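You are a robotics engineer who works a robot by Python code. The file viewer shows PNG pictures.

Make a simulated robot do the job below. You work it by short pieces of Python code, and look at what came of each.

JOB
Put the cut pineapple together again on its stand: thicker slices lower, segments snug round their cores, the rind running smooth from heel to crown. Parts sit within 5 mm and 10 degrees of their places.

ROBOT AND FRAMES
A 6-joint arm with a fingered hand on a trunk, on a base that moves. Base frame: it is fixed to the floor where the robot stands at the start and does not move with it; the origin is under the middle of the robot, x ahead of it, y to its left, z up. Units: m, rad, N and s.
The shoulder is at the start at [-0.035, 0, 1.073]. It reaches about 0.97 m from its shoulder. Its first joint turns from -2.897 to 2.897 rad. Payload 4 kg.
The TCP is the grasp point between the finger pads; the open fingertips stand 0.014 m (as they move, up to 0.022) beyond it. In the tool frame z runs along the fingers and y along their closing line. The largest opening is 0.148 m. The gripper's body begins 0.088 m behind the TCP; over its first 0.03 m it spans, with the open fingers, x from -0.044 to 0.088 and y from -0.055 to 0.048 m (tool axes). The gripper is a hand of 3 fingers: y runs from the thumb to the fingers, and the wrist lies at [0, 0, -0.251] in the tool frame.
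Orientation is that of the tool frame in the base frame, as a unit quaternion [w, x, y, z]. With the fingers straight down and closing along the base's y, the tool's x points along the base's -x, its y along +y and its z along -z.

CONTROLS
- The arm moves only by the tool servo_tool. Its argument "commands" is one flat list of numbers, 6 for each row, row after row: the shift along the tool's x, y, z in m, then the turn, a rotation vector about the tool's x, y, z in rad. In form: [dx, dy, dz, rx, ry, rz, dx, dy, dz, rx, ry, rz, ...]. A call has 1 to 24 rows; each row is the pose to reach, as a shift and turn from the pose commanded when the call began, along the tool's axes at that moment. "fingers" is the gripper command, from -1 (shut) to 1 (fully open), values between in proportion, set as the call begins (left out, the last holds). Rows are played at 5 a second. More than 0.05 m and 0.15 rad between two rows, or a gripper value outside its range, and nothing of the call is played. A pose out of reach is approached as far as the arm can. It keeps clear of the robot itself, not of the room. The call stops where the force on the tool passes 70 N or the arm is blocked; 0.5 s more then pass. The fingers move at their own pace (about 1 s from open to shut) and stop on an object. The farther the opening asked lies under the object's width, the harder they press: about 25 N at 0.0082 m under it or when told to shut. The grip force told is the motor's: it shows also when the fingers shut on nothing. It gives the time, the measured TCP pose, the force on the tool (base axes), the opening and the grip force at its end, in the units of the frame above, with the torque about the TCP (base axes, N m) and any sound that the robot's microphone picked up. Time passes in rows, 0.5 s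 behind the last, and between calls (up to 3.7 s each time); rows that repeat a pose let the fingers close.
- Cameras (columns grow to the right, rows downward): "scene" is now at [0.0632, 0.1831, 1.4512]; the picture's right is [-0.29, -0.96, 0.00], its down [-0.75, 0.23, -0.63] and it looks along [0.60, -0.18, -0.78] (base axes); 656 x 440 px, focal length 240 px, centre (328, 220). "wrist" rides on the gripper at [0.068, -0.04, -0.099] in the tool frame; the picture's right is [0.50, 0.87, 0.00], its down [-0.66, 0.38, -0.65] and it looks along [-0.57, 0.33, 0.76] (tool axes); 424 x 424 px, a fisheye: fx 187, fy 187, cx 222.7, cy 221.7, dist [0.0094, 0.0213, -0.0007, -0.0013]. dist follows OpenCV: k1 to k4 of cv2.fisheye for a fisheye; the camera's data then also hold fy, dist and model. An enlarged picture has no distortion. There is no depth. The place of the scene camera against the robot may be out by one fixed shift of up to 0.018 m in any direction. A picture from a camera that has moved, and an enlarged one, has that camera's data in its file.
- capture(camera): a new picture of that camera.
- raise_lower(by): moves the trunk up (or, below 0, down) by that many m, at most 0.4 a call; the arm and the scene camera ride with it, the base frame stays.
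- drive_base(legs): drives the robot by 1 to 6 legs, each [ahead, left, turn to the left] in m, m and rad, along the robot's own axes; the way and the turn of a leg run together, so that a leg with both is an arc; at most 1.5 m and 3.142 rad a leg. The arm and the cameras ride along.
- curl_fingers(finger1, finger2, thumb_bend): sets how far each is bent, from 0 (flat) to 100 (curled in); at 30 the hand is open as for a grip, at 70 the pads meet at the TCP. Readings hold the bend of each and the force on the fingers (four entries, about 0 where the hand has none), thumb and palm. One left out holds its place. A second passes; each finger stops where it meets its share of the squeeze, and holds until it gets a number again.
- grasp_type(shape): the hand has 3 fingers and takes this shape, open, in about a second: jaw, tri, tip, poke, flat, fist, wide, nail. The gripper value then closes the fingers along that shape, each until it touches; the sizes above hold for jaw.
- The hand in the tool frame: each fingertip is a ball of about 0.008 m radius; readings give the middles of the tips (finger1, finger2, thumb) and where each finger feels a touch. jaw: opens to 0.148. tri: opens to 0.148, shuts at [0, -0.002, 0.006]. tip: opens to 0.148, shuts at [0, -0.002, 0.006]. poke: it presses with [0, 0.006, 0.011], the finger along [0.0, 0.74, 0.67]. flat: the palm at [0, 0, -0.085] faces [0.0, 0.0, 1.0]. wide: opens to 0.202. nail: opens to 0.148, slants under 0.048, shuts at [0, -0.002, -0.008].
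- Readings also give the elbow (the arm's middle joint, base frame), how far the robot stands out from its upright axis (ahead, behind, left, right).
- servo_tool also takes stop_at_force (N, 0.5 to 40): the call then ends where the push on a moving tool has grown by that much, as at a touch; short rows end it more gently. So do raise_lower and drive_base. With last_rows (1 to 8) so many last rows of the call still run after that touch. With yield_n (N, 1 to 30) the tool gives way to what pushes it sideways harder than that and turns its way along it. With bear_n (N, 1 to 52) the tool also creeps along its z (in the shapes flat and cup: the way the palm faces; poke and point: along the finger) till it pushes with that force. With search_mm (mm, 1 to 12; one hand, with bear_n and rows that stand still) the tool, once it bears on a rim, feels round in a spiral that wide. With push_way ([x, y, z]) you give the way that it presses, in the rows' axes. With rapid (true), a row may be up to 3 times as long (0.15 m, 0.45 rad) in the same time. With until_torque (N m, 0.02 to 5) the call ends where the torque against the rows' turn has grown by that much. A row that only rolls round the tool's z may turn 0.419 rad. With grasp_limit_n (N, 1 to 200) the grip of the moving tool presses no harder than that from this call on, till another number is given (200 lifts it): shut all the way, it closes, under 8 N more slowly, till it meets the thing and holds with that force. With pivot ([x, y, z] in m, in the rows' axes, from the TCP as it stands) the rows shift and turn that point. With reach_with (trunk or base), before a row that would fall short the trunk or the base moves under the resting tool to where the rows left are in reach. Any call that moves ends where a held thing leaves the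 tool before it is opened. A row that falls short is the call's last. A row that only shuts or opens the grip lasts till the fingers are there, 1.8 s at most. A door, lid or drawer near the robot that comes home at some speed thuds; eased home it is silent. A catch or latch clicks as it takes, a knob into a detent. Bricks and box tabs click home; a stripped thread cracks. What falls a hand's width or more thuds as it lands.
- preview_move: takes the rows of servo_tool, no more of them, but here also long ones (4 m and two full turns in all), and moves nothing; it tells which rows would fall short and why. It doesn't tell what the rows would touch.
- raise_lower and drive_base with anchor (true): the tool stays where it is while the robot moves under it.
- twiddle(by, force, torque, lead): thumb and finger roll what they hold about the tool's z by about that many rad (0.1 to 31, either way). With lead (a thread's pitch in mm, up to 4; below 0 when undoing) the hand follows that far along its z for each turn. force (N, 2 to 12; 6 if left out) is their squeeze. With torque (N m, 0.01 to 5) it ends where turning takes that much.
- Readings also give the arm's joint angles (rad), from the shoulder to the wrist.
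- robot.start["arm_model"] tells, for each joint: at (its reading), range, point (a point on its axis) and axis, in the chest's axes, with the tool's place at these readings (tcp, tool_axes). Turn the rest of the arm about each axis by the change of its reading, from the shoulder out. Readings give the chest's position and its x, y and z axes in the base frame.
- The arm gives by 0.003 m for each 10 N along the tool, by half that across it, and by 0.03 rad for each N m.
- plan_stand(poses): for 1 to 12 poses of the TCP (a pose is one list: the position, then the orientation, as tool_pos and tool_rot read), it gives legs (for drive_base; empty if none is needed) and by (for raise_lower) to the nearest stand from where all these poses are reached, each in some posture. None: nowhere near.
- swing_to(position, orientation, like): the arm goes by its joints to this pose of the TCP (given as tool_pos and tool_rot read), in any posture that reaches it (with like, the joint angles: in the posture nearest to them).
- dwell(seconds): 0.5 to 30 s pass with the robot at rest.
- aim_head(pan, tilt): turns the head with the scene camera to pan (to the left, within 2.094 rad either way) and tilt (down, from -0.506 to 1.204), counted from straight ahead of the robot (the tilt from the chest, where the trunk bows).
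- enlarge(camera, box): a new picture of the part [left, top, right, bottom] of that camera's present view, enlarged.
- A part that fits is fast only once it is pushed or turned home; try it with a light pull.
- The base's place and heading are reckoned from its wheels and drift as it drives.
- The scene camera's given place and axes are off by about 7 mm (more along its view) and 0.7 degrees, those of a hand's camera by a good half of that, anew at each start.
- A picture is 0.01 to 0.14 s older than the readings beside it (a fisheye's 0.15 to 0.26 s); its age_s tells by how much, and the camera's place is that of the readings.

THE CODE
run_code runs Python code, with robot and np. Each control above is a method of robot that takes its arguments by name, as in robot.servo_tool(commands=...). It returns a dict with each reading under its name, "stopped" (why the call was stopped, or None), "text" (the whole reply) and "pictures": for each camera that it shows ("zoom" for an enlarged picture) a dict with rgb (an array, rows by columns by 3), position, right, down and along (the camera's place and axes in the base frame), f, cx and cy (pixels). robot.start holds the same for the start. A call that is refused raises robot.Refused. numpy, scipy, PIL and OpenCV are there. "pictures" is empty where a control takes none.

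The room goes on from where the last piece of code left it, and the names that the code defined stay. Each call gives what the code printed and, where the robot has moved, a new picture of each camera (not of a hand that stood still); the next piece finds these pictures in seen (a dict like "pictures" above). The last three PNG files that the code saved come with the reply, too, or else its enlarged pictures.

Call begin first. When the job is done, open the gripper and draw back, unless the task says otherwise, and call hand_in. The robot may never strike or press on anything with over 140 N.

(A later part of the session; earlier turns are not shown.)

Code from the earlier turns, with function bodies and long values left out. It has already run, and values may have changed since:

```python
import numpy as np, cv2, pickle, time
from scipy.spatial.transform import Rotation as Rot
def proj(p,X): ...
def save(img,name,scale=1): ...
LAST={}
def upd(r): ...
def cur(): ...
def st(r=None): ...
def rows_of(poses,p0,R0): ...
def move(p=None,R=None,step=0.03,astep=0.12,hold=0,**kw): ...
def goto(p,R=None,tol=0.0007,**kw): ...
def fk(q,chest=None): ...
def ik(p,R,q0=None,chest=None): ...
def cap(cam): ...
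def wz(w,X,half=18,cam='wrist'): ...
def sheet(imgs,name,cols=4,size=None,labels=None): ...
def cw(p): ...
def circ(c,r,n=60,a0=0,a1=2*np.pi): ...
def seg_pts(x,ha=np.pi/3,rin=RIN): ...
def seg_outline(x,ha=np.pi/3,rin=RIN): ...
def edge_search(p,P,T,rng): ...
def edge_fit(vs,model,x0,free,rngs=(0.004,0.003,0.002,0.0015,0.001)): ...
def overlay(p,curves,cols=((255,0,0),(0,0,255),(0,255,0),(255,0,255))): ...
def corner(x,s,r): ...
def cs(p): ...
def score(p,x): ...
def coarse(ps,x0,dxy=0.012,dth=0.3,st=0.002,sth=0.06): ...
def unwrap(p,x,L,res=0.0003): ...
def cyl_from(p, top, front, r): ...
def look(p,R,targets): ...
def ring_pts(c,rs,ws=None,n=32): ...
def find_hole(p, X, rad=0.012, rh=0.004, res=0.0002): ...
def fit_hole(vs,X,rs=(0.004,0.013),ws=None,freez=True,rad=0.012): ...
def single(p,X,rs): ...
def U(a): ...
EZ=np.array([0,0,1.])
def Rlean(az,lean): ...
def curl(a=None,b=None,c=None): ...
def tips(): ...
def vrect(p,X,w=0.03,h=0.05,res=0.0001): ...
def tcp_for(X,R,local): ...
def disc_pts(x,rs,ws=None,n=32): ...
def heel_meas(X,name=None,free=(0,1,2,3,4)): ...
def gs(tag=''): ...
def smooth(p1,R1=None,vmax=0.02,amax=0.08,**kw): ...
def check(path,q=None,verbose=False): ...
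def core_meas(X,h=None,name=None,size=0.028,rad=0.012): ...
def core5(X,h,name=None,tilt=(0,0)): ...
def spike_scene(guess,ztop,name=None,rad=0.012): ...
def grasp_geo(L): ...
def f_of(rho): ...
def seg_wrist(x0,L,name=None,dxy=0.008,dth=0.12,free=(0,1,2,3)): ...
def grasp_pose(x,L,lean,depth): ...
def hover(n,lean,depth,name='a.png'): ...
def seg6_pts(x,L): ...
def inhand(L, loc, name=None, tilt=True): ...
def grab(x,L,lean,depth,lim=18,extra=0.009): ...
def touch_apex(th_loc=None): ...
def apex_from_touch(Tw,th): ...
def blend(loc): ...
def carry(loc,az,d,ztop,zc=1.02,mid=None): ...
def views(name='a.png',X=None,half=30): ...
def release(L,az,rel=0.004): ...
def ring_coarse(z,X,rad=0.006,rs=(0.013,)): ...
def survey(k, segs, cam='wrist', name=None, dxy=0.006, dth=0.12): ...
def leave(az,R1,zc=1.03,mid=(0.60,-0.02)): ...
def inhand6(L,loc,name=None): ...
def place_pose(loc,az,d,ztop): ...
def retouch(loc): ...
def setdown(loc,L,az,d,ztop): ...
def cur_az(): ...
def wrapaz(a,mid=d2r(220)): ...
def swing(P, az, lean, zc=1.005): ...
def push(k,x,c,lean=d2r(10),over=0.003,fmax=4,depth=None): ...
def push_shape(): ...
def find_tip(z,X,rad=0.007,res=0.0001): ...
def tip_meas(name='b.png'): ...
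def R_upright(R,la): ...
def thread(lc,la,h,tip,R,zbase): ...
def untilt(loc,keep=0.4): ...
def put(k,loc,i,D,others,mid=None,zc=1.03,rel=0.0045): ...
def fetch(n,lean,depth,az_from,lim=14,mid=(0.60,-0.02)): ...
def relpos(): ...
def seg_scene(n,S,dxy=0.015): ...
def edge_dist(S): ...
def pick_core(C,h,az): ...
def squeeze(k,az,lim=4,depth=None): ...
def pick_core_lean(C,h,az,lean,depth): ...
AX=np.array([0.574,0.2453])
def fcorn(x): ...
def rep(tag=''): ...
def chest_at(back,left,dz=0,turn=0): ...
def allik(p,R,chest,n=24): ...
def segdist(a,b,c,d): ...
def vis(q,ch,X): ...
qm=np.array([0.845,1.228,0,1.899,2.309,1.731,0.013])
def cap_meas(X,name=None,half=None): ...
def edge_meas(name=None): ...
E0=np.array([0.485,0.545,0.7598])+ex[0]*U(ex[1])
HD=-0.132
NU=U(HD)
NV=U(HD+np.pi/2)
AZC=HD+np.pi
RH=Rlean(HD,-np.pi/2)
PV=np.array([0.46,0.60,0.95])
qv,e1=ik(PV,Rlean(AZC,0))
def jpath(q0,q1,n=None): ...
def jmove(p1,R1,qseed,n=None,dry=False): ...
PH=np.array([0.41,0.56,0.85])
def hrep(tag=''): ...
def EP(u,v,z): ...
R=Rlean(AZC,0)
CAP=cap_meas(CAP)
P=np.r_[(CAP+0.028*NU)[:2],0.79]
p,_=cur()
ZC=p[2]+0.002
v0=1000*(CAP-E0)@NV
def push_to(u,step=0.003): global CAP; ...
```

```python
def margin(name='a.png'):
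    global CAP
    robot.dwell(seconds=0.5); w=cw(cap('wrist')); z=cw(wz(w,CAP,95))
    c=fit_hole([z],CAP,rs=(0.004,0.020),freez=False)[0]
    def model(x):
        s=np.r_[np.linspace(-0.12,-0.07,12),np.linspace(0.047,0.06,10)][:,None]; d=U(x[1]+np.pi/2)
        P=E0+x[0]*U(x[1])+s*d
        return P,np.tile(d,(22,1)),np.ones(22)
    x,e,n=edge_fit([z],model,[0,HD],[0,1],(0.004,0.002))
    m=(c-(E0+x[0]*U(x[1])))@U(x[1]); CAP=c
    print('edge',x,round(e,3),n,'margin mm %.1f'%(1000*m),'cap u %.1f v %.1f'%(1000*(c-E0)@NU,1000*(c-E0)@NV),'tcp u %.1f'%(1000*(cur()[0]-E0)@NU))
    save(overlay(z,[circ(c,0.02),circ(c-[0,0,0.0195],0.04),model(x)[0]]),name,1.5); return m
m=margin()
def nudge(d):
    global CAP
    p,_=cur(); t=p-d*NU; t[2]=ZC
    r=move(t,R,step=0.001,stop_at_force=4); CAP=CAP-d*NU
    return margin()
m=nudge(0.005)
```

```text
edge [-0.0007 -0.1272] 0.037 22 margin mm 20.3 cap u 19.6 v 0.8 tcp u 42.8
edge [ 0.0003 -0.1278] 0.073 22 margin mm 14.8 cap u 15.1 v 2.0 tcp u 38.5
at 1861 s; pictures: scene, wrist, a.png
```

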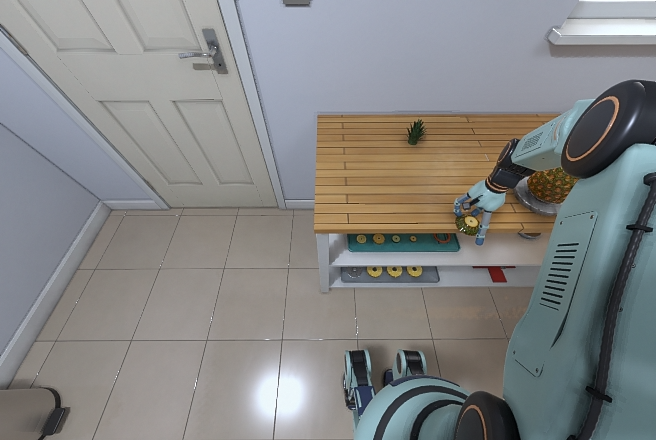

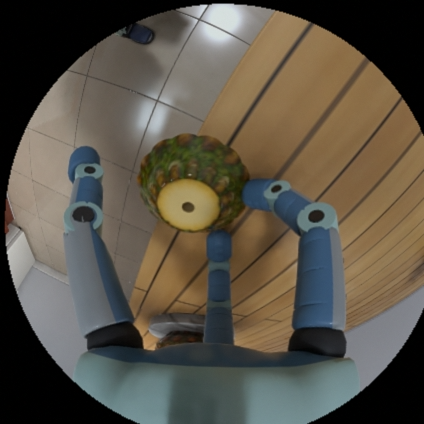

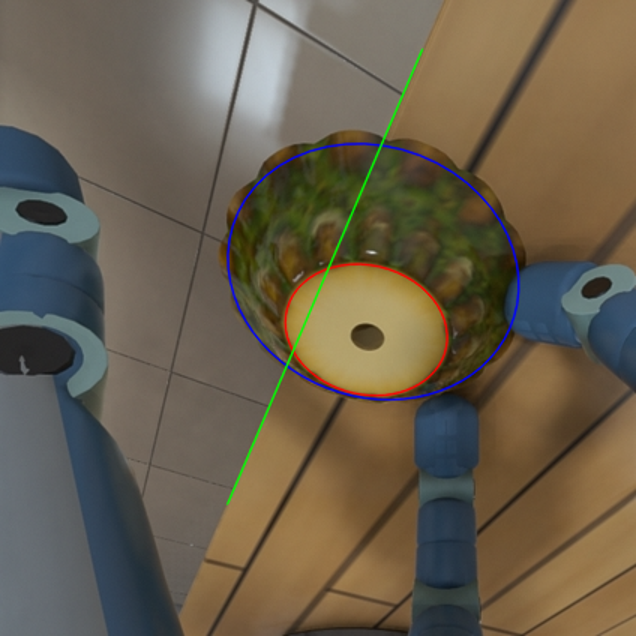

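```python
m=nudge(0.0035)
if m>0.0098: m=nudge(min(0.003,m-0.0085))
hrep('end')
```

```text
edge [-0.001  -0.1322] 0.104 22 margin mm 14.2 cap u 13.2 v 3.0 tcp u 33.5
edge [-0.0023 -0.1421] 0.083 22 margin mm 9.5 cap u 7.3 v 2.4 tcp u 31.3
end ff [0.  0.1 0.1] g 0.0 F [-0.07, -0.11, -0.18] tcp [31.4  3.6 15.9] bend [60.0, 59.0, 26.0]
    tip [45.7 26.1  9.7] touch None
    tip [ 45.  -20.6  10.3] touch None
    tip [-65.1   3.5  16. ] touch None
at 1866 s; pictures: scene, wrist, a.png
```

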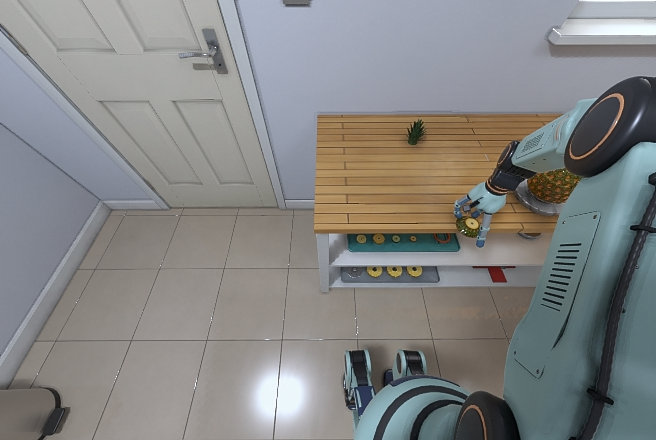

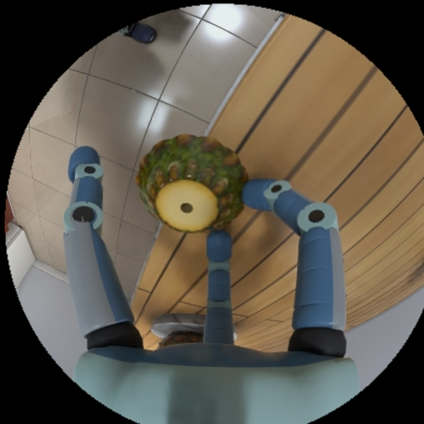

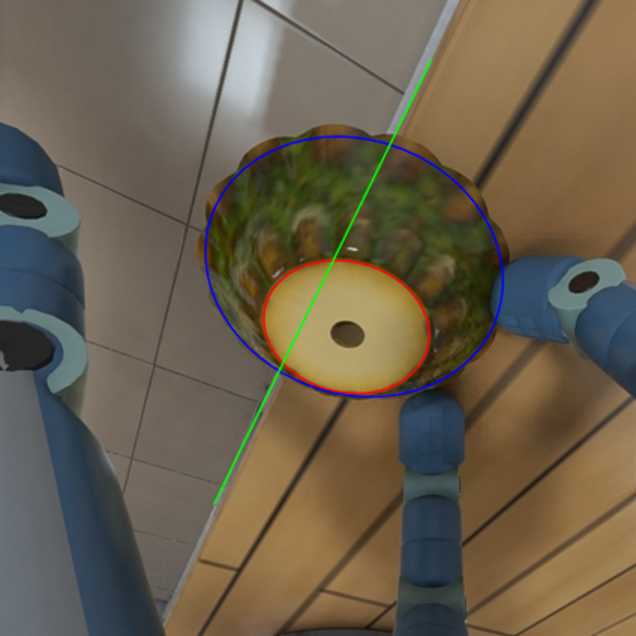

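```python
p,R=cur(); move(p+0.003*NU+[0,0,0.005],R,step=0.002); smooth(p+0.003*NU+[0,0,0.07],R,0.015)
CAP=cap_meas(CAP,'a.png'); print('cap u,v',1000*(CAP-E0)@NU,1000*(CAP-E0)@NV)
move(hold=4,fingers=f_of(0.024))
smooth(PV,Rlean(AZC,0),0.03)
r=jmove(PH,RH,qm); st()
move(hold=4,fingers=f_of(0.024)); print(LAST['fingertips'],LAST['bend'])
for b in (48,56,60,64,68):
    curl(None,None,b); r=upd(robot.dwell(seconds=2)); print(b,r['fingertips'],r['bend'])
```

```text
cap (array([0.4881, 0.5465, 0.779 ]), np.float64(0.10309431471341654), 64)
cap u,v 8.010783932737759 1.9563834983014328
min z 0.8500000000148409 min dist spike 0.35486911663733456
stop: None pos [0.4103, 0.5622, 0.8499] q [0.466, -0.464, 0.534, -0.531] F [-0.4, -0.4, 0.9] T [0.03, 0.02, 0.02] w 0.0333 g 0.0 ff [0.0, 0.1, 0.0, 0.1, 0.0, 0.1] J [0.88, 1.038, 0.0, 2.283, 2.227, 1.852, -0.14] base [0.0674, 0.8551, -0.14]
[[0.0212, 0.0127, 0.0063], [-0.0215, 0.012, 0.0059], [0.0007, -0.0236, 0.0056]] [61.0, 61.0, 61.0]
48 [[0.0212, 0.0127, 0.0063], [-0.0215, 0.012, 0.0059], [0.0004, -0.0495, 0.0054]] [61.0, 61.0, 48.0]
56 [[0.0212, 0.0127, 0.0063], [-0.0215, 0.012, 0.0059], [0.0007, -0.0336, 0.0053]] [61.0, 61.0, 56.0]
60 [[0.0212, 0.0127, 0.0063], [-0.0215, 0.012, 0.0059], [-0.0001, -0.0273, 0.0057]] [61.0, 61.0, 60.0]
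64 [[0.0212, 0.0127, 0.0063], [-0.0215, 0.012, 0.0059], [0.0001, -0.0195, 0.0055]] [61.0, 61.0, 64.0]
68 [[0.0212, 0.0127, 0.0063], [-0.0215, 0.012, 0.0059], [-0.0005, -0.0127, 0.0062]] [61.0, 61.0, 68.0]
at 1898 s; pictures: scene, wrist, a.png
```

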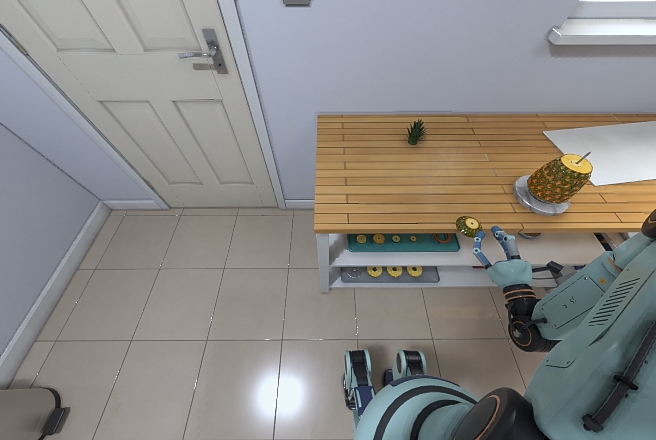

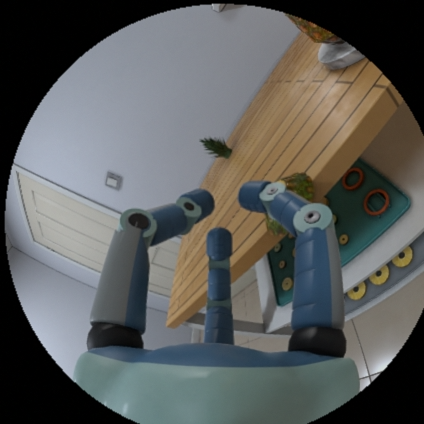

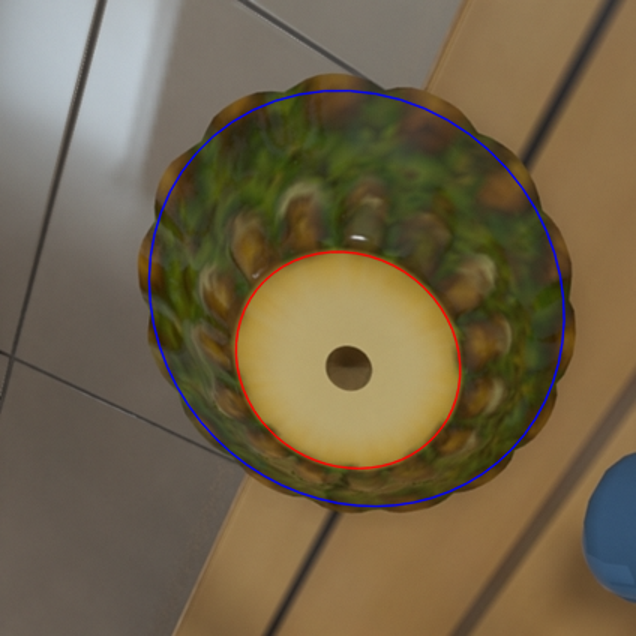

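```python
curl(None,None,51); upd(robot.dwell(seconds=2.5))
vc=2.0
smooth(EP(-75,vc,60),RH,0.02); smooth(EP(-75,vc,-2),RH,0.015); goto(EP(-66,vc,-2),RH,step=0.004); hrep('start')
r=move(EP(-20,vc,-2),RH,step=0.004,stop_at_force=2); hrep('in')
S=cs(cap('scene')); z=cs(wz(S,CAP,16,'scene')); save(z['rgb'],'a.png',1.3)
w=cw(cap('wrist')); z=cw(wz(w,CAP-[0,0,0.01],80)); save(z['rgb'],'b.png',1.5)
```

```text
start ff [0. 0. 0.] g 0.1 F [0.13, 0.15, 0.25] tcp [-65.3   1.3   0.3] bend [61.0, 61.0, 51.0]
    tip [-59.  -19.9 -12.5] touch None
    tip [-59.4  22.8 -11.6] touch None
    tip [-59.1   1.7  43. ] touch None
in ff [0.  0.1 0. ] g 0.1 F [0.14, -0.18, -0.14] tcp [-22.2   1.8  -2.5] bend [61.0, 61.0, 51.0]
    tip [-16.  -19.4 -15.1] touch None
    tip [-16.3  23.3 -14.6] touch None
    tip [-15.9   2.7  40.2] touch None
at 1911 s; pictures: scene, wrist, a.png, b.png
```

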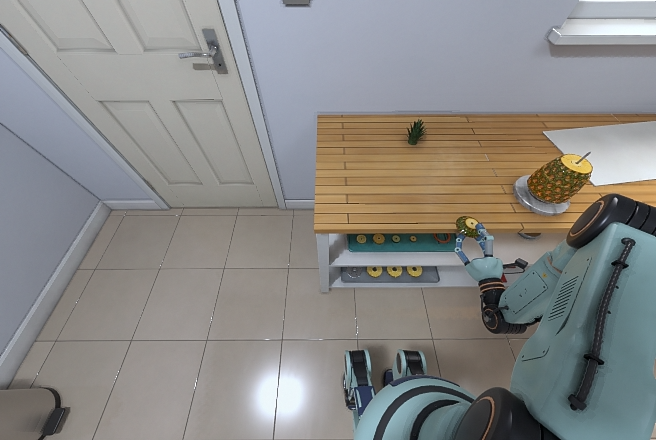

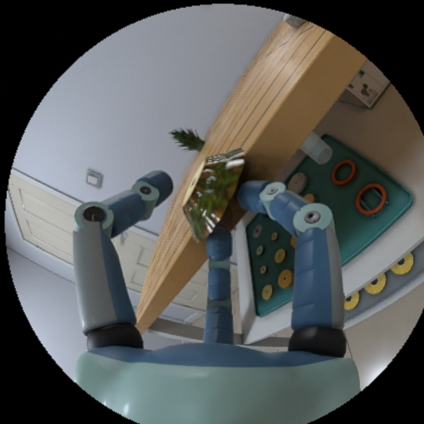

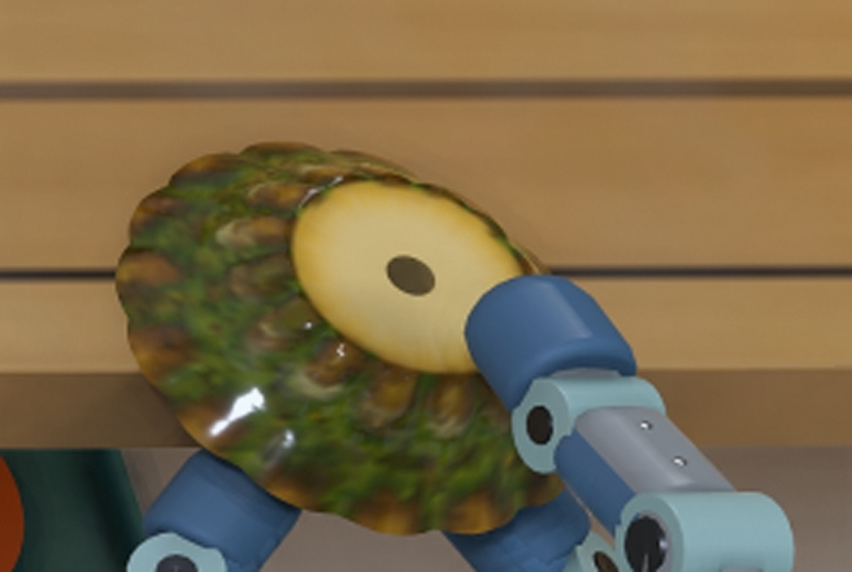

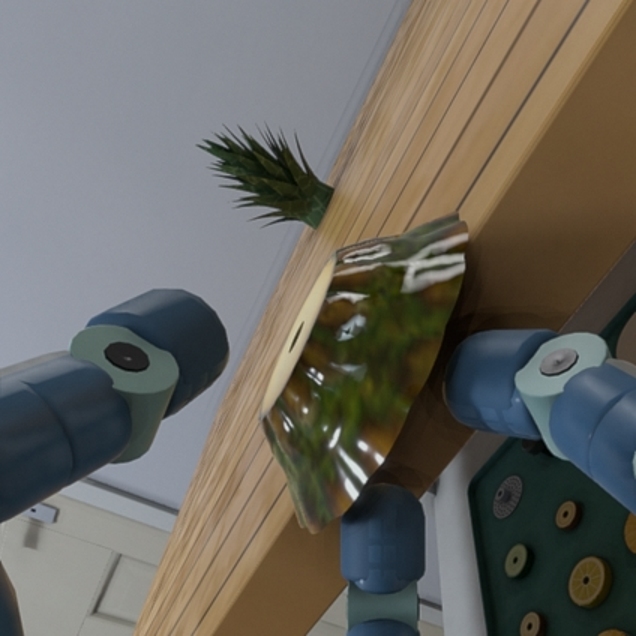

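```python
r=move(EP(-10,vc,0),RH,step=0.001,stop_at_force=1.5); hrep('face')
p,_=cur(); u=1000*(p-E0)@NU
r=move(EP(u,vc,4.3),RH,step=0.001,stop_at_force=3); hrep('up')
w=cw(cap('wrist')); z=cw(wz(w,CAP-[0,0,0.01],60)); save(z['rgb'],'b.png',1.5)
```

```text
STOPPED: stopped in row 11: the force on the tool changed by as much as was asked; the commanded pose now lies on the row's line, as far along as the tool got
face ff [0.5 0.  0.1] g 0.1 F [-0.39, 0.02, 0.2] tcp [-14.8   2.6  -0.7] bend [62.0, 61.0, 51.0]
    tip [ -9.1 -18.2 -12.6] touch [  0.4 -16.8 -11.7]
    tip [ -8.8  24.1 -12.7] touch None
    tip [-8.6  3.4 42. ] touch None
up ff [0.1 0.  0. ] g 0.1 F [0.13, -0.1, 0.12] tcp [-14.4   1.2   3.9] bend [61.0, 61.0, 51.0]
    tip [ -8.4 -19.5  -8.2] touch None
    tip [-8.5 22.7 -8. ] touch None
    tip [-8.2  1.8 46.6] touch None
at 1917 s; pictures: scene, wrist, b.png
```

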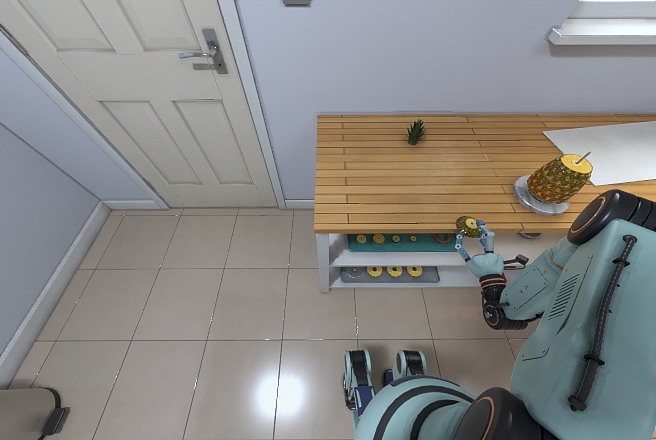

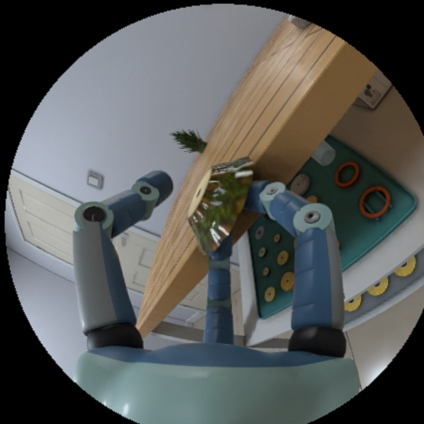

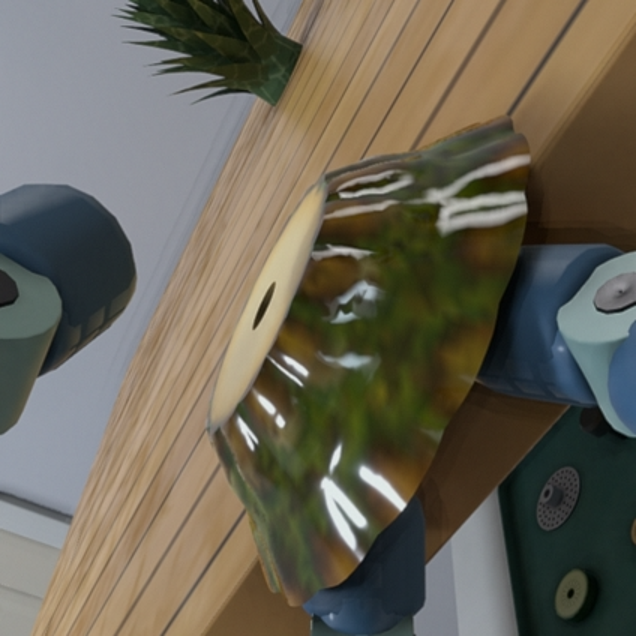

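```python
p,_=cur(); move(p+[0,0,0.001],RH,grasp_limit_n=14); hrep('pre')
curl(None,None,69); upd(robot.dwell(seconds=2)); hrep('closed'); hrep('closed2')
w=cw(cap('wrist')); z=cw(wz(w,CAP-[0,0,0.01],60)); save(z['rgb'],'b.png',1.5)
S=cs(cap('scene')); z=cs(wz(S,CAP,16,'scene')); save(z['rgb'],'a.png',1.3)
```

```text
pre ff [0.3 0.2 0. ] g 0.5 F [0.08, -0.01, -0.3] tcp [-15.2  -0.2   3.9] bend [61.0, 61.0, 51.0]
    tip [ -9.2 -20.8  -8.2] touch None
    tip [-9.3 21.4 -8. ] touch None
    tip [-9.   0.4 46.6] touch None
closed ff [ 3.4  2.5 12.7] g 9.7 F [-1.48, 0.56, 7.8] tcp [-15.3   0.5   8.2] bend [60.0, 60.0, 68.0]
    tip [ -8.6 -19.3  -6.7] touch [ -8.1 -20.4  -1.1]
    tip [-9.2 22.4 -6.1] touch [-10.   21.5  -0.6]
    tip [-8.6  1.2 22.9] touch [-7.2  0.5 19.1]
closed2 ff [ 3.5  2.6 12.7] g 9.1 F [-1.69, 0.6, 7.1] tcp [-15.3   0.5   8.3] bend [60.0, 60.0, 68.0]
    tip [ -8.6 -19.3  -6.6] touch [ -8.9 -19.6  -0.3]
    tip [-9.2 22.4 -6. ] touch [-10.4  21.8   0. ]
    tip [-8.6  1.2 23. ] touch [-7.3  0.9 18.2]
at 1923 s; pictures: scene, wrist, b.png, a.png
```

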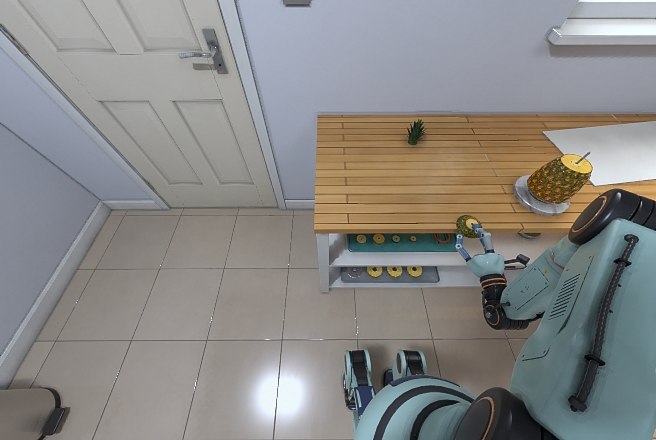

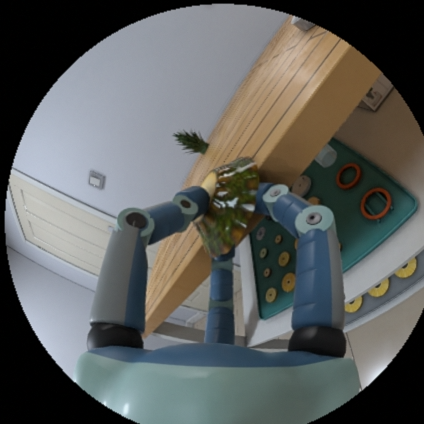

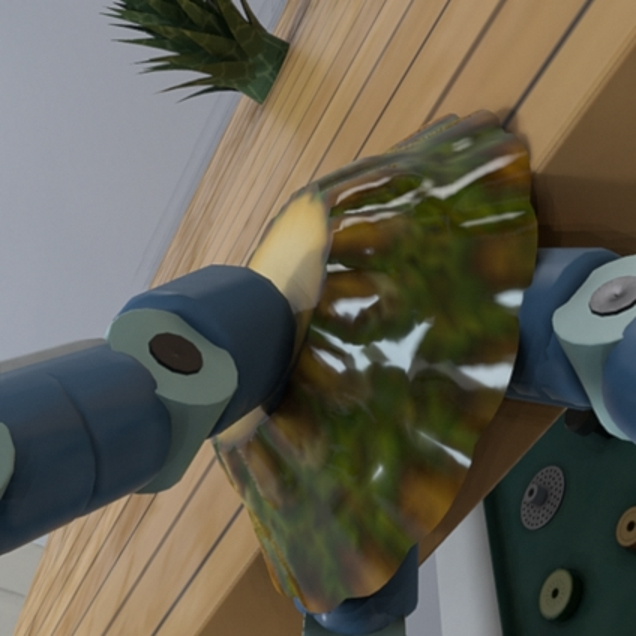

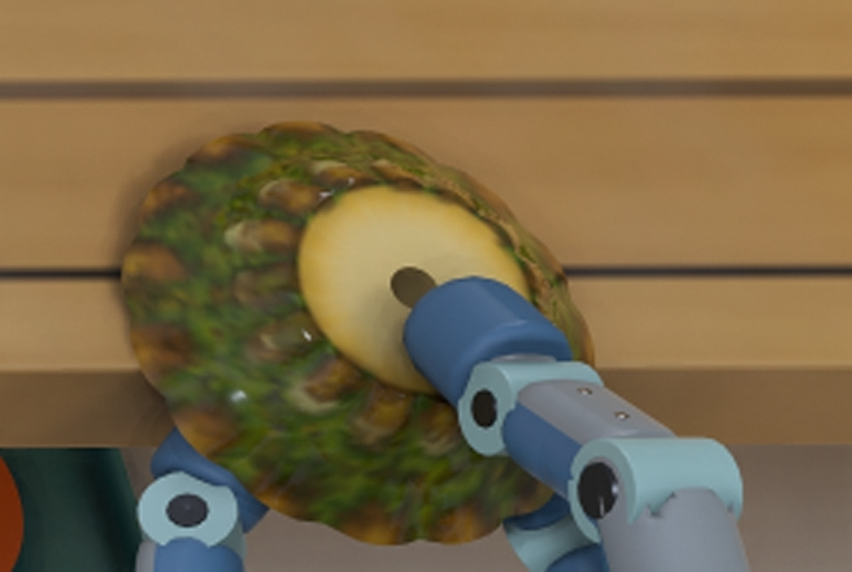

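```python
p0,R0=cur()
for k in (2,4,7):
    r=move(p0+[0,0,0.001*k],R0,step=0.001); hrep('up%d'%k)
    if r['stopped']: break
w=cw(cap('wrist')); z=cw(wz(w,CAP-[0,0,0.005],60)); save(z['rgb'],'b.png',1.5)
S=cs(cap('scene')); z=cs(wz(S,CAP,16,'scene')); save(z['rgb'],'a.png',1.3)
```

```text
up2 ff [ 5.3  3.  12.2] g 10.1 F [-2.26, 0.67, 6.07] tcp [-15.4   0.4   9.2] bend [60.0, 60.0, 68.0]
    tip [ -8.5 -20.   -6.8] touch [ -5.4 -20.   -0.6]
    tip [-8.7 21.2 -7.3] touch [-10.6  21.6  -1.1]
    tip [-7.2  0.4 24.4] touch [-7.7  1.1 18.9]
up4 ff [6.5 4.2 7.2] g 9.0 F [-4.8, 0.72, 0.25] tcp [-14.6  -0.6  10.5] bend [60.0, 59.0, 68.0]
    tip [ -9.6 -20.7  -7.7] touch [ -3.9 -21.5  -2.6]
    tip [-9.  20.1 -7. ] touch [-6.2 21.4 -0.6]
    tip [-7.7 -0.6 23. ] touch [-6.4 -0.8 18.3]
up7 ff [6.  3.4 5.9] g 7.7 F [-2.65, 0.36, -1.35] tcp [-15.    1.4  15.8] bend [60.0, 59.0, 68.0]
    tip [ -9.6 -18.6  -2.4] touch [ -4.8 -19.2   2.3]
    tip [-9.3 23.2 -1.8] touch [-9.6 22.5  4.1]
    tip [-8.2  1.4 28.4] touch [-7.   1.4 23.8]
at 1929 s; pictures: scene, wrist, b.png, a.png
```

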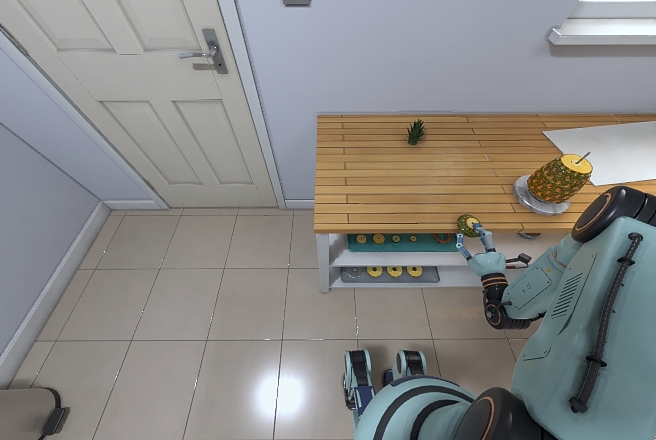

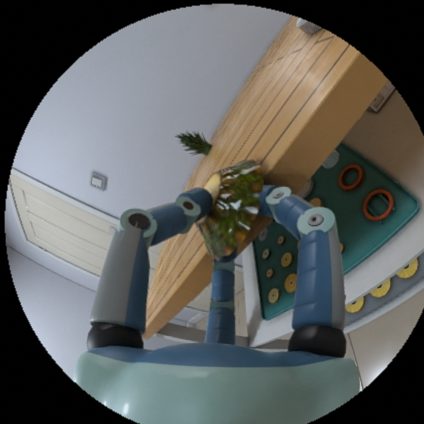

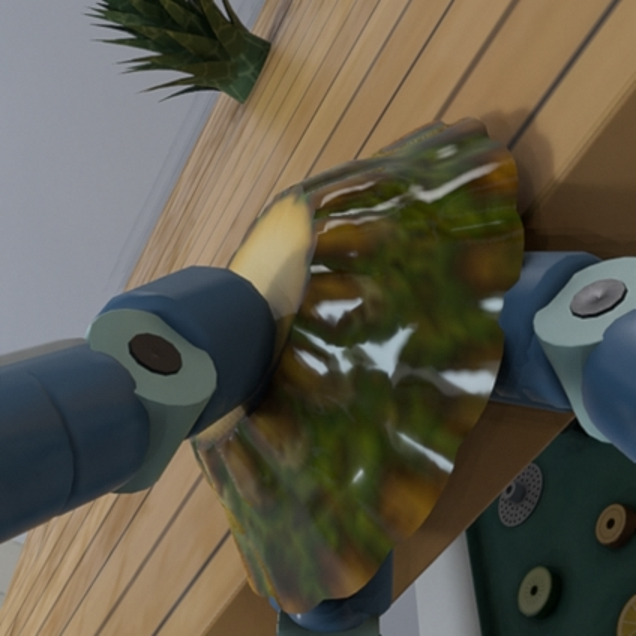

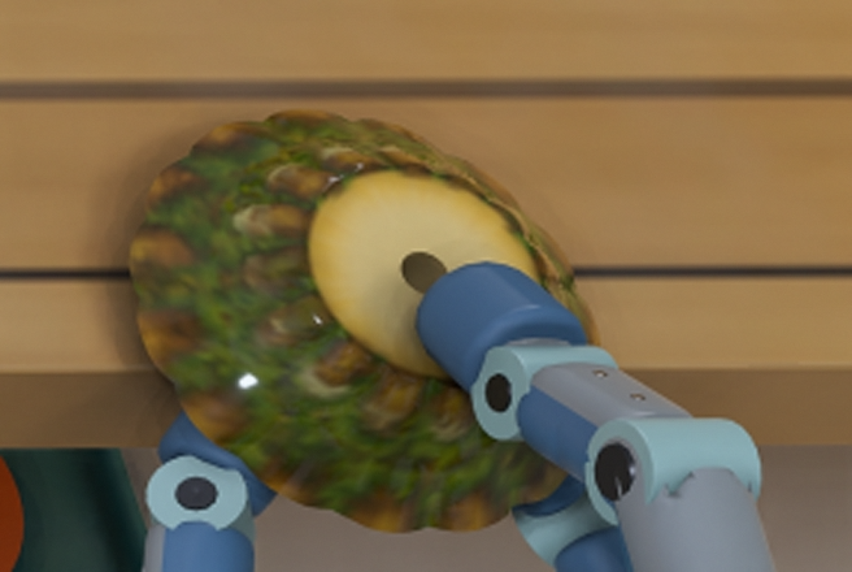

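```python
p0,R0=cur()
r=move(p0-0.002*NU+[0,0,0.004],R0,step=0.0015); hrep('free')
r=smooth(EP(-16,1,50),RH,0.008)
r=smooth(EP(45,1,62),RH,0.012); hrep('over')
p,R=cur(); X=p+0.022*NU+[0,0,0.008]
w=cw(cap('wrist')); zw=cw(wz(w,X-[0,0,0.01],62)); save(zw['rgb'],'b.png',1.5)
S=cs(cap('scene')); zs=cs(wz(S,X,14,'scene')); save(zs['rgb'],'a.png',1.3)
```

```text
free ff [2.5 2.9 4.9] g 5.2 F [-0.12, -0.35, -0.89] tcp [-15.2   0.4  18. ] bend [60.0, 59.0, 69.0]
    tip [ -7.5 -18.9   0.3] touch [ -8.9 -19.6   5.4]
    tip [-9.5 22.1  0.4] touch [-8.4 22.3  7.5]
    tip [-7.3  0.7 31.9] touch [-7.1  0.5 26.5]
over ff [2.5 2.9 4.8] g 5.2 F [0.12, 0.17, -0.65] tcp [44.9  1.5 61.5] bend [60.0, 60.0, 69.0]
    tip [ 52.1 -17.9  43.8] touch [ 50.9 -17.7  49.9]
    tip [50.6 23.2 43.8] touch [51.2 24.6 50.6]
    tip [52.9  1.7 75.3] touch [52.8  1.6 69.7]
at 1935 s; pictures: scene, wrist, b.png, a.png
```

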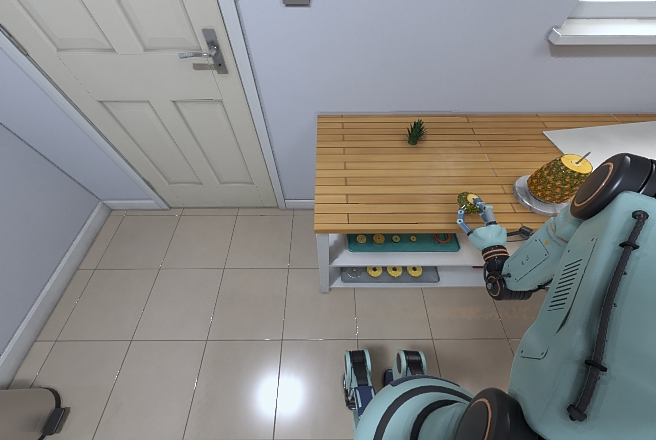

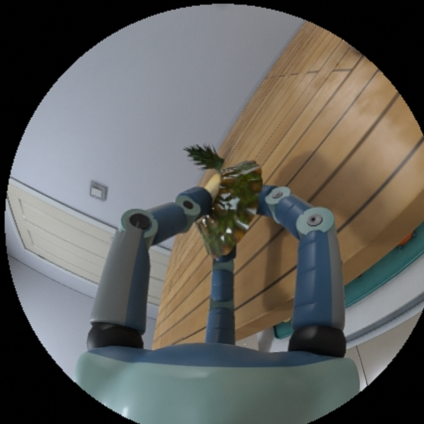

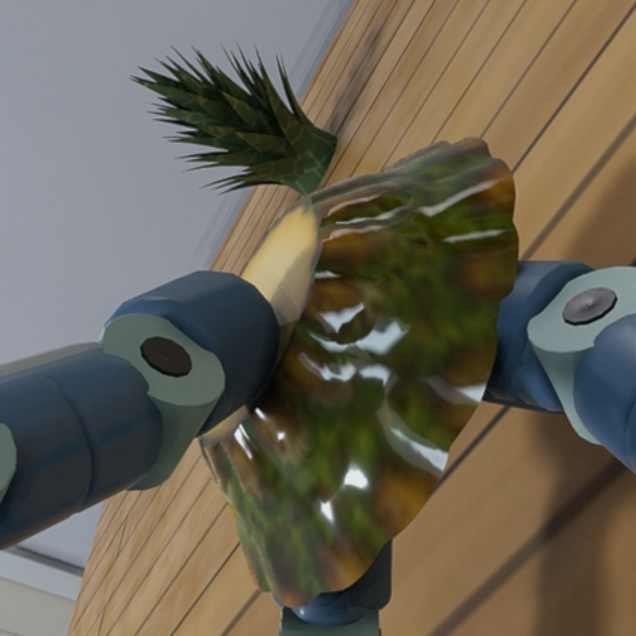

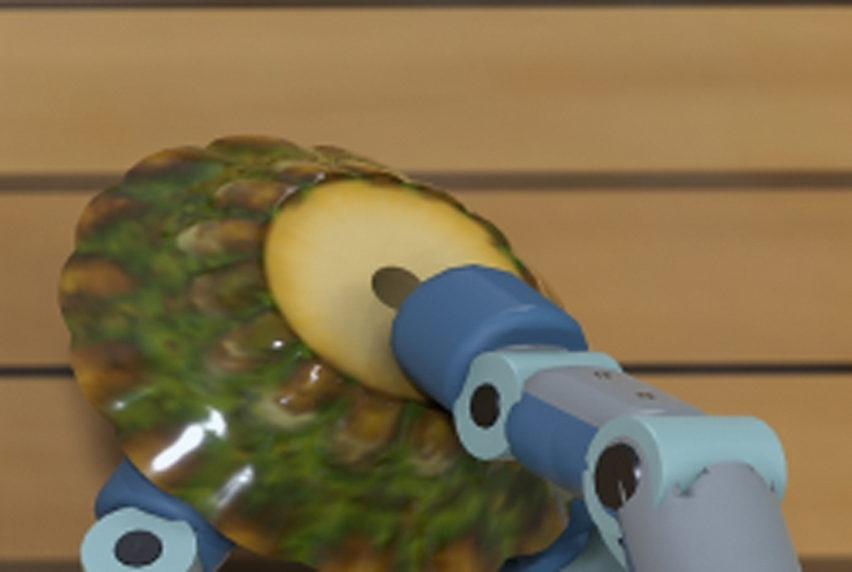

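```python
def cap_model(x,cam,thumb):
    Rr=Rot.from_rotvec([x[3],x[4],0]).as_matrix(); out=[];TT=[];W=[]
    for r,dz,n,w in ((0.020,0,60,1.0),(0.004,0,20,1.0),(0.0412,-0.020,90,0.3)):
        a=np.linspace(0,2*np.pi,n,endpoint=False); N=np.stack([np.cos(a),np.sin(a),0*a],1)
        P=(r*N+[0,0,dz])@Rr.T+x[:3]; T=np.stack([-N[:,1],N[:,0],0*a],1)@Rr.T
        out.append(P);TT.append(T);W.append(np.full(n,w))
    return np.vstack(out),np.vstack(TT),np.concatenate(W)
def cap_mask(x,v):
    P,T,W=cap_model(x,None,None); c=v['position']; th=tips()[2]; p,R=cur()
    d=P-c; d/=np.linalg.norm(d,axis=1)[:,None]; ok=np.ones(len(P),bool)
    for s in np.linspace(0,0.03,7):
        q=th-s*R[:,2]*0.87-s*R[:,1]*0.5
        ok&=np.linalg.norm(np.cross(q-c,d),axis=1)>0.0115
    Rr=Rot.from_rotvec([x[3],x[4],0]).as_matrix(); ax=Rr[:,2]
    N=np.cross(T,ax); nrm=(N+ax)/np.sqrt(2); base=np.arange(len(P))>=80
    ok&=~base|(np.sum(nrm*d,1)<-0.25)
    return ok
def cap_fit(v,x0,free=[0,1,2,3,4],rngs=(0.003,0.002,0.0012,0.0008)):
    x=np.array(x0)
    for it in range(2):
        ok=cap_mask(x,v)
        x,e,n=edge_fit([v],lambda x:[a[ok] for a in cap_model(x,None,None)],x,free,rngs if it==0 else rngs[2:])
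    return x,e,n
def cap_draw(v,x):
    P,_,_=cap_model(x,None,None); return overlay(v,[np.vstack([P[:60],P[:1]]),np.vstack([P[60:80],P[60:61]]),np.vstack([P[80:],P[80:81]])])
def cap_in(xw0=None,name='a.png'):
    robot.dwell(seconds=0.5); p,R=cur()
    if xw0 is None:
        th=tips()[2]; X=th+0.015*R[:,2]+0.005*R[:,1]; x0=np.r_[X,-0.1*NV[:2]]
    else:
        ax=R@xw0[1]; x0=np.r_[p+R@xw0[0],np.cross(EZ,ax)[:2]]
    w=cw(cap('wrist')); zw=cw(wz(w,x0[:3]-[0,0,0.01],66)); S=cs(cap('scene')); zs=cs(wz(S,x0[:3],14,'scene'))
    xw,e,n=cap_fit(zw,x0); aw=Rot.from_rotvec([xw[3],xw[4],0]).apply(EZ)
    print('wrist local',1000*R.T@(xw[:3]-p),'axis local',R.T@aw,'axis world',aw,round(e,3),n)
    xs0=xw.copy(); xs0[:3]=find_hole(zs,xw[:3],0.008)
    xs,e,n=cap_fit(zs,xs0,[0,1],(0.002,0.0012,0.0008,0.0006))
    print('scene local',1000*R.T@(xs[:3]-p),round(e,3),n)
    sheet([cap_draw(zw,xw),cap_draw(zs,xs)],name,2)
    return (R.T@(xw[:3]-p),R.T@aw),xw,xs
lw,xw,xs=cap_in(); hrep('now')
```

```text
wrist local [-1.2912 -8.3564 22.5489] axis local [-0.0538 -0.9936 -0.0996] axis world [-0.0924  0.066   0.9935] 0.066 54
scene local [-2.7704 -8.3551 22.3316] 0.085 99
now ff [2.6 2.9 4.8] g 5.7 F [-0.03, 0.08, -0.96] tcp [44.9  1.5 61.4] bend [60.0, 60.0, 69.0]
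    tip [ 52.1 -17.9  43.7] touch [ 50.6 -18.2  49.2]
    tip [50.6 23.2 43.7] touch [50.5 23.5 50.9]
    tip [52.9  1.7 75.2] touch [52.6  0.5 68.9]
at 1936 s; pictures: scene, wrist, a.png
```

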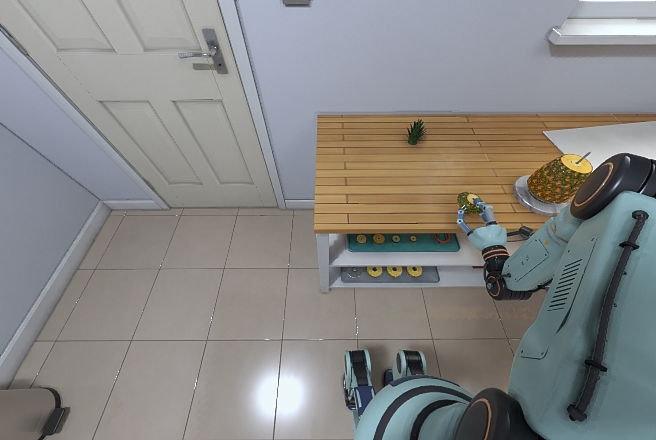

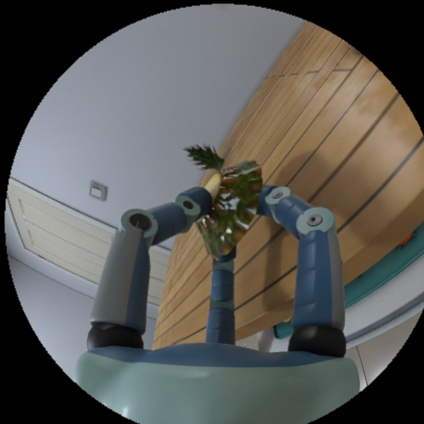

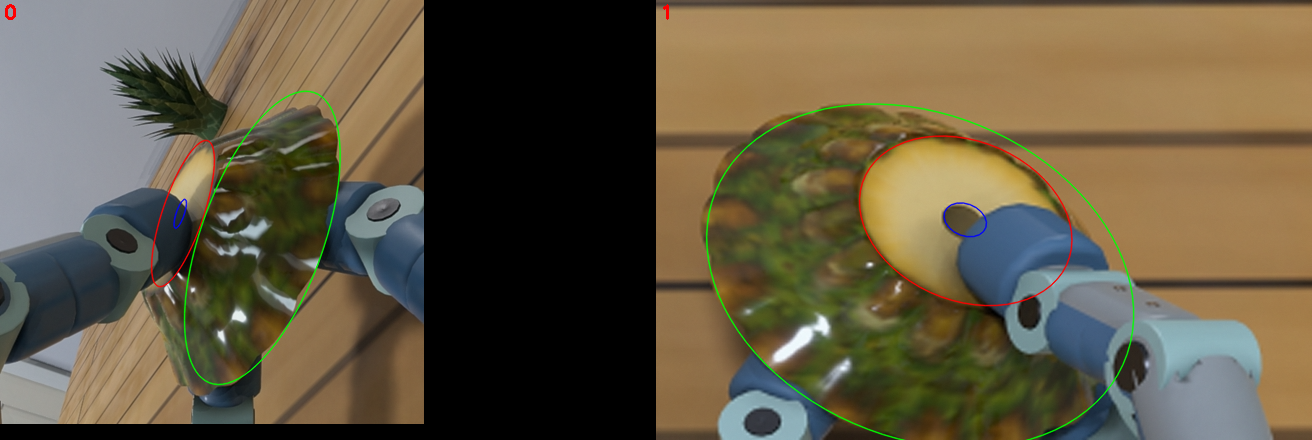

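```python
p,R=cur()
w=cw(cap('wrist')); zw=cw(wz(w,xw[:3]-[0,0,0.01],62))
g=cv2.GaussianBlur(zw['rgb'].astype(np.float32),(0,0),1.2)
def score(v,g,x,ok):
    P,T,W=[a[ok] for a in cap_model(x,None,None)]
    a=proj(v,P); b=proj(v,P+1e-4*T); t=b-a; t/=np.linalg.norm(t,axis=1)[:,None]+1e-9; n=np.stack([-t[:,1],t[:,0]],1)
    def s(q): 
        q=q.astype(np.float32); return cv2.remap(g,q[None,:,0],q[None,:,1],cv2.INTER_LINEAR,borderMode=cv2.BORDER_REPLICATE)[0]
    return np.mean(np.minimum(np.linalg.norm(s(a+2.5*n)-s(a-2.5*n),axis=1),50))
best=[]
for roll in (-0.08,-0.04,0,0.04):
    for pitch in (0.03,0.08,0.13,0.18):
        ax=EZ-pitch*NU+roll*NV; ax/=np.linalg.norm(ax)
        for dz in (-0.002,0,0.002):
            x0=np.r_[xs[:3]+[0,0,dz],np.cross(EZ,ax)[:2]]
            x,e,n=cap_fit(zw,x0,rngs=(0.002,0.0015,0.001,0.0008))
            best.append((score(zw,g,x,cap_mask(x,zw)),x,e,n))
best.sort(key=lambda b:-b[0])
for sc,x,e,n in best[:6]:
    a=Rot.from_rotvec([x[3],x[4],0]).apply(EZ); print(round(sc,1),1000*R.T@(x[:3]-p),'pitch %.1f roll %.1f'%(np.degrees(-a@NU),np.degrees(a@NV)),round(e,3),n)
save(cap_draw(zw,best[0][1]),'a.png',2)
```

```text
44.0 [-2.6686 -9.1114 20.9689] pitch 3.4 roll -1.6 0.049 59
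43.8 [-2.7481 -8.9898 21.1352] pitch 3.5 roll -1.5 0.044 58
43.3 [-2.8593 -8.9166 21.2486] pitch 3.8 roll -1.5 0.048 58
43.2 [-2.7717 -9.0567 21.1527] pitch 3.8 roll -1.8 0.045 58
43.0 [-2.7865 -9.0405 21.0967] pitch 3.9 roll -1.8 0.042 58
42.6 [-2.9517 -8.7681 21.4142] pitch 4.0 roll -1.5 0.061 58
at 1936 s; pictures: a.png
```

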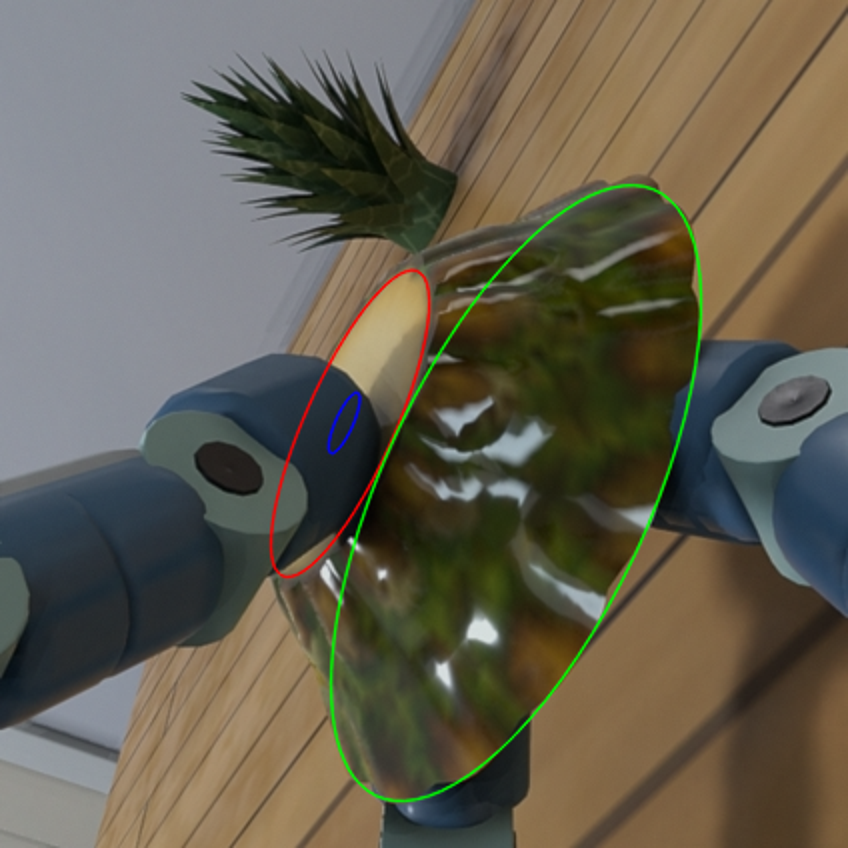

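```python
xb=best[0][1]; p,R=cur(); lc=R.T@(xb[:3]-p); la=R.T@Rot.from_rotvec([xb[3],xb[4],0]).apply(EZ)
RT=R_upright(RH,la); print(lc,la,RT[:,2])
lb=lc-0.020*la
TIP=np.array([0.5727,0.246,0.9624])
P1=np.r_[p[:2],1.0]; P2=tcp_for(TIP+[0,0,0.025]-0.065*NU,RT,lb)
check([(P1,RT),(P2,RT),(tcp_for(TIP+[0,0,0.006],RT,lb),RT),(tcp_for(TIP-[0,0,0.025],RT,lb),RT)])
print(robot.preview_move(commands=rows_of([(P1,RT),(P2,RT),(tcp_for(TIP+[0,0,0.006],RT,lb),RT),(tcp_for(TIP-[0,0,0.025],RT,lb),RT)],p,R))['text'])
```

```text
[-0.0027 -0.0091  0.021 ] [ 0.0272 -0.998  -0.0576] [ 0.9896 -0.1322 -0.0576]
to [0.5246 0.5412 1.    ] err 0.0000 J6 1.41..1.66 elbow 2.06..2.24 J5 2.42 J7 0.05..0.21
to [0.4866 0.2545 0.9996] err 0.0000 J6 1.29..1.40 elbow 1.34..2.18 J5 1.99 J7 0.25..0.74
to [0.551  0.2459 0.9806] err 0.0000 J6 1.18..1.25 elbow 1.14..1.28 J5 2.03 J7 0.75..0.79
to [0.551  0.2459 0.9496] err 0.0000 J6 1.19..1.19 elbow 1.12..1.13 J5 2.05 J7 0.76..0.78
every row is in reach
fingertips at the last pose, as now bent (base frame): [[0.557, 0.225, 0.93], [0.561, 0.267, 0.93], [0.562, 0.245, 0.961]]
at 1936 s; pictures: scene, wrist
```

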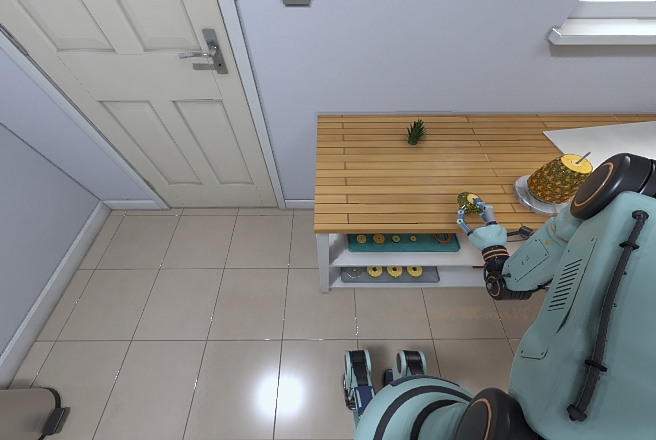

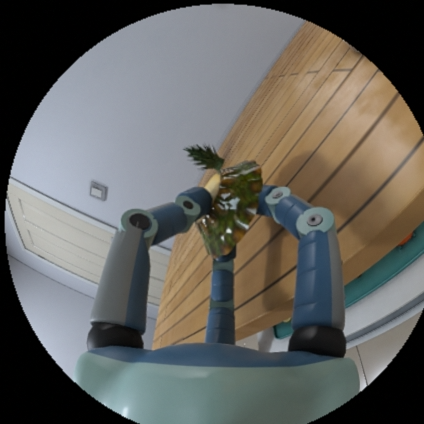

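```python
S=cs(cap('scene')); zs0=cs(wz(S,TIP,16,'scene')); save(zs0['rgb'],'c.png',1.3)
P1=np.r_[(p+0.02*NU)[:2],1.0]; P2=tcp_for(TIP+[0,0,0.02]+0.085*NV,RT,lb)
r=smooth(P1,RT,0.025); r=smooth(P2,RT,0.025); hrep('side')
robot.dwell(seconds=0.5); w=cw(cap('wrist')); zw0=cw(wz(w,TIP-[0,0,0.02],50))
save(overlay(zw0,[circ(TIP,0.0012),circ(TIP-[0,0,0.007],0.003),circ(np.r_[TIP[:2],0.918],0.013),circ(np.r_[TIP[:2],0.918],0.0405)]),'b.png',2)
save(overlay(zs0,[circ(TIP,0.0012),circ(TIP-[0,0,0.007],0.003),circ(np.r_[TIP[:2],0.918],0.013),circ(np.r_[TIP[:2],0.918],0.0405)]),'c.png',1.5)
```

```text
side ff [2.7 2.9 4.7] g 4.7 F [0.0, 0.21, -0.64] tcp [ 106.7 -205.2  233.3] bend [60.0, 60.0, 69.0]
    tip [ 112.8 -225.1  215.7] touch [ 112.2 -225.6  220.7]
    tip [ 111.2 -184.   214.8] touch [ 112.2 -182.9  221.2]
    tip [ 115.5 -204.6  246.6] touch [ 115.4 -205.   241.4]
at 1944 s; pictures: scene, wrist, b.png, c.png
```

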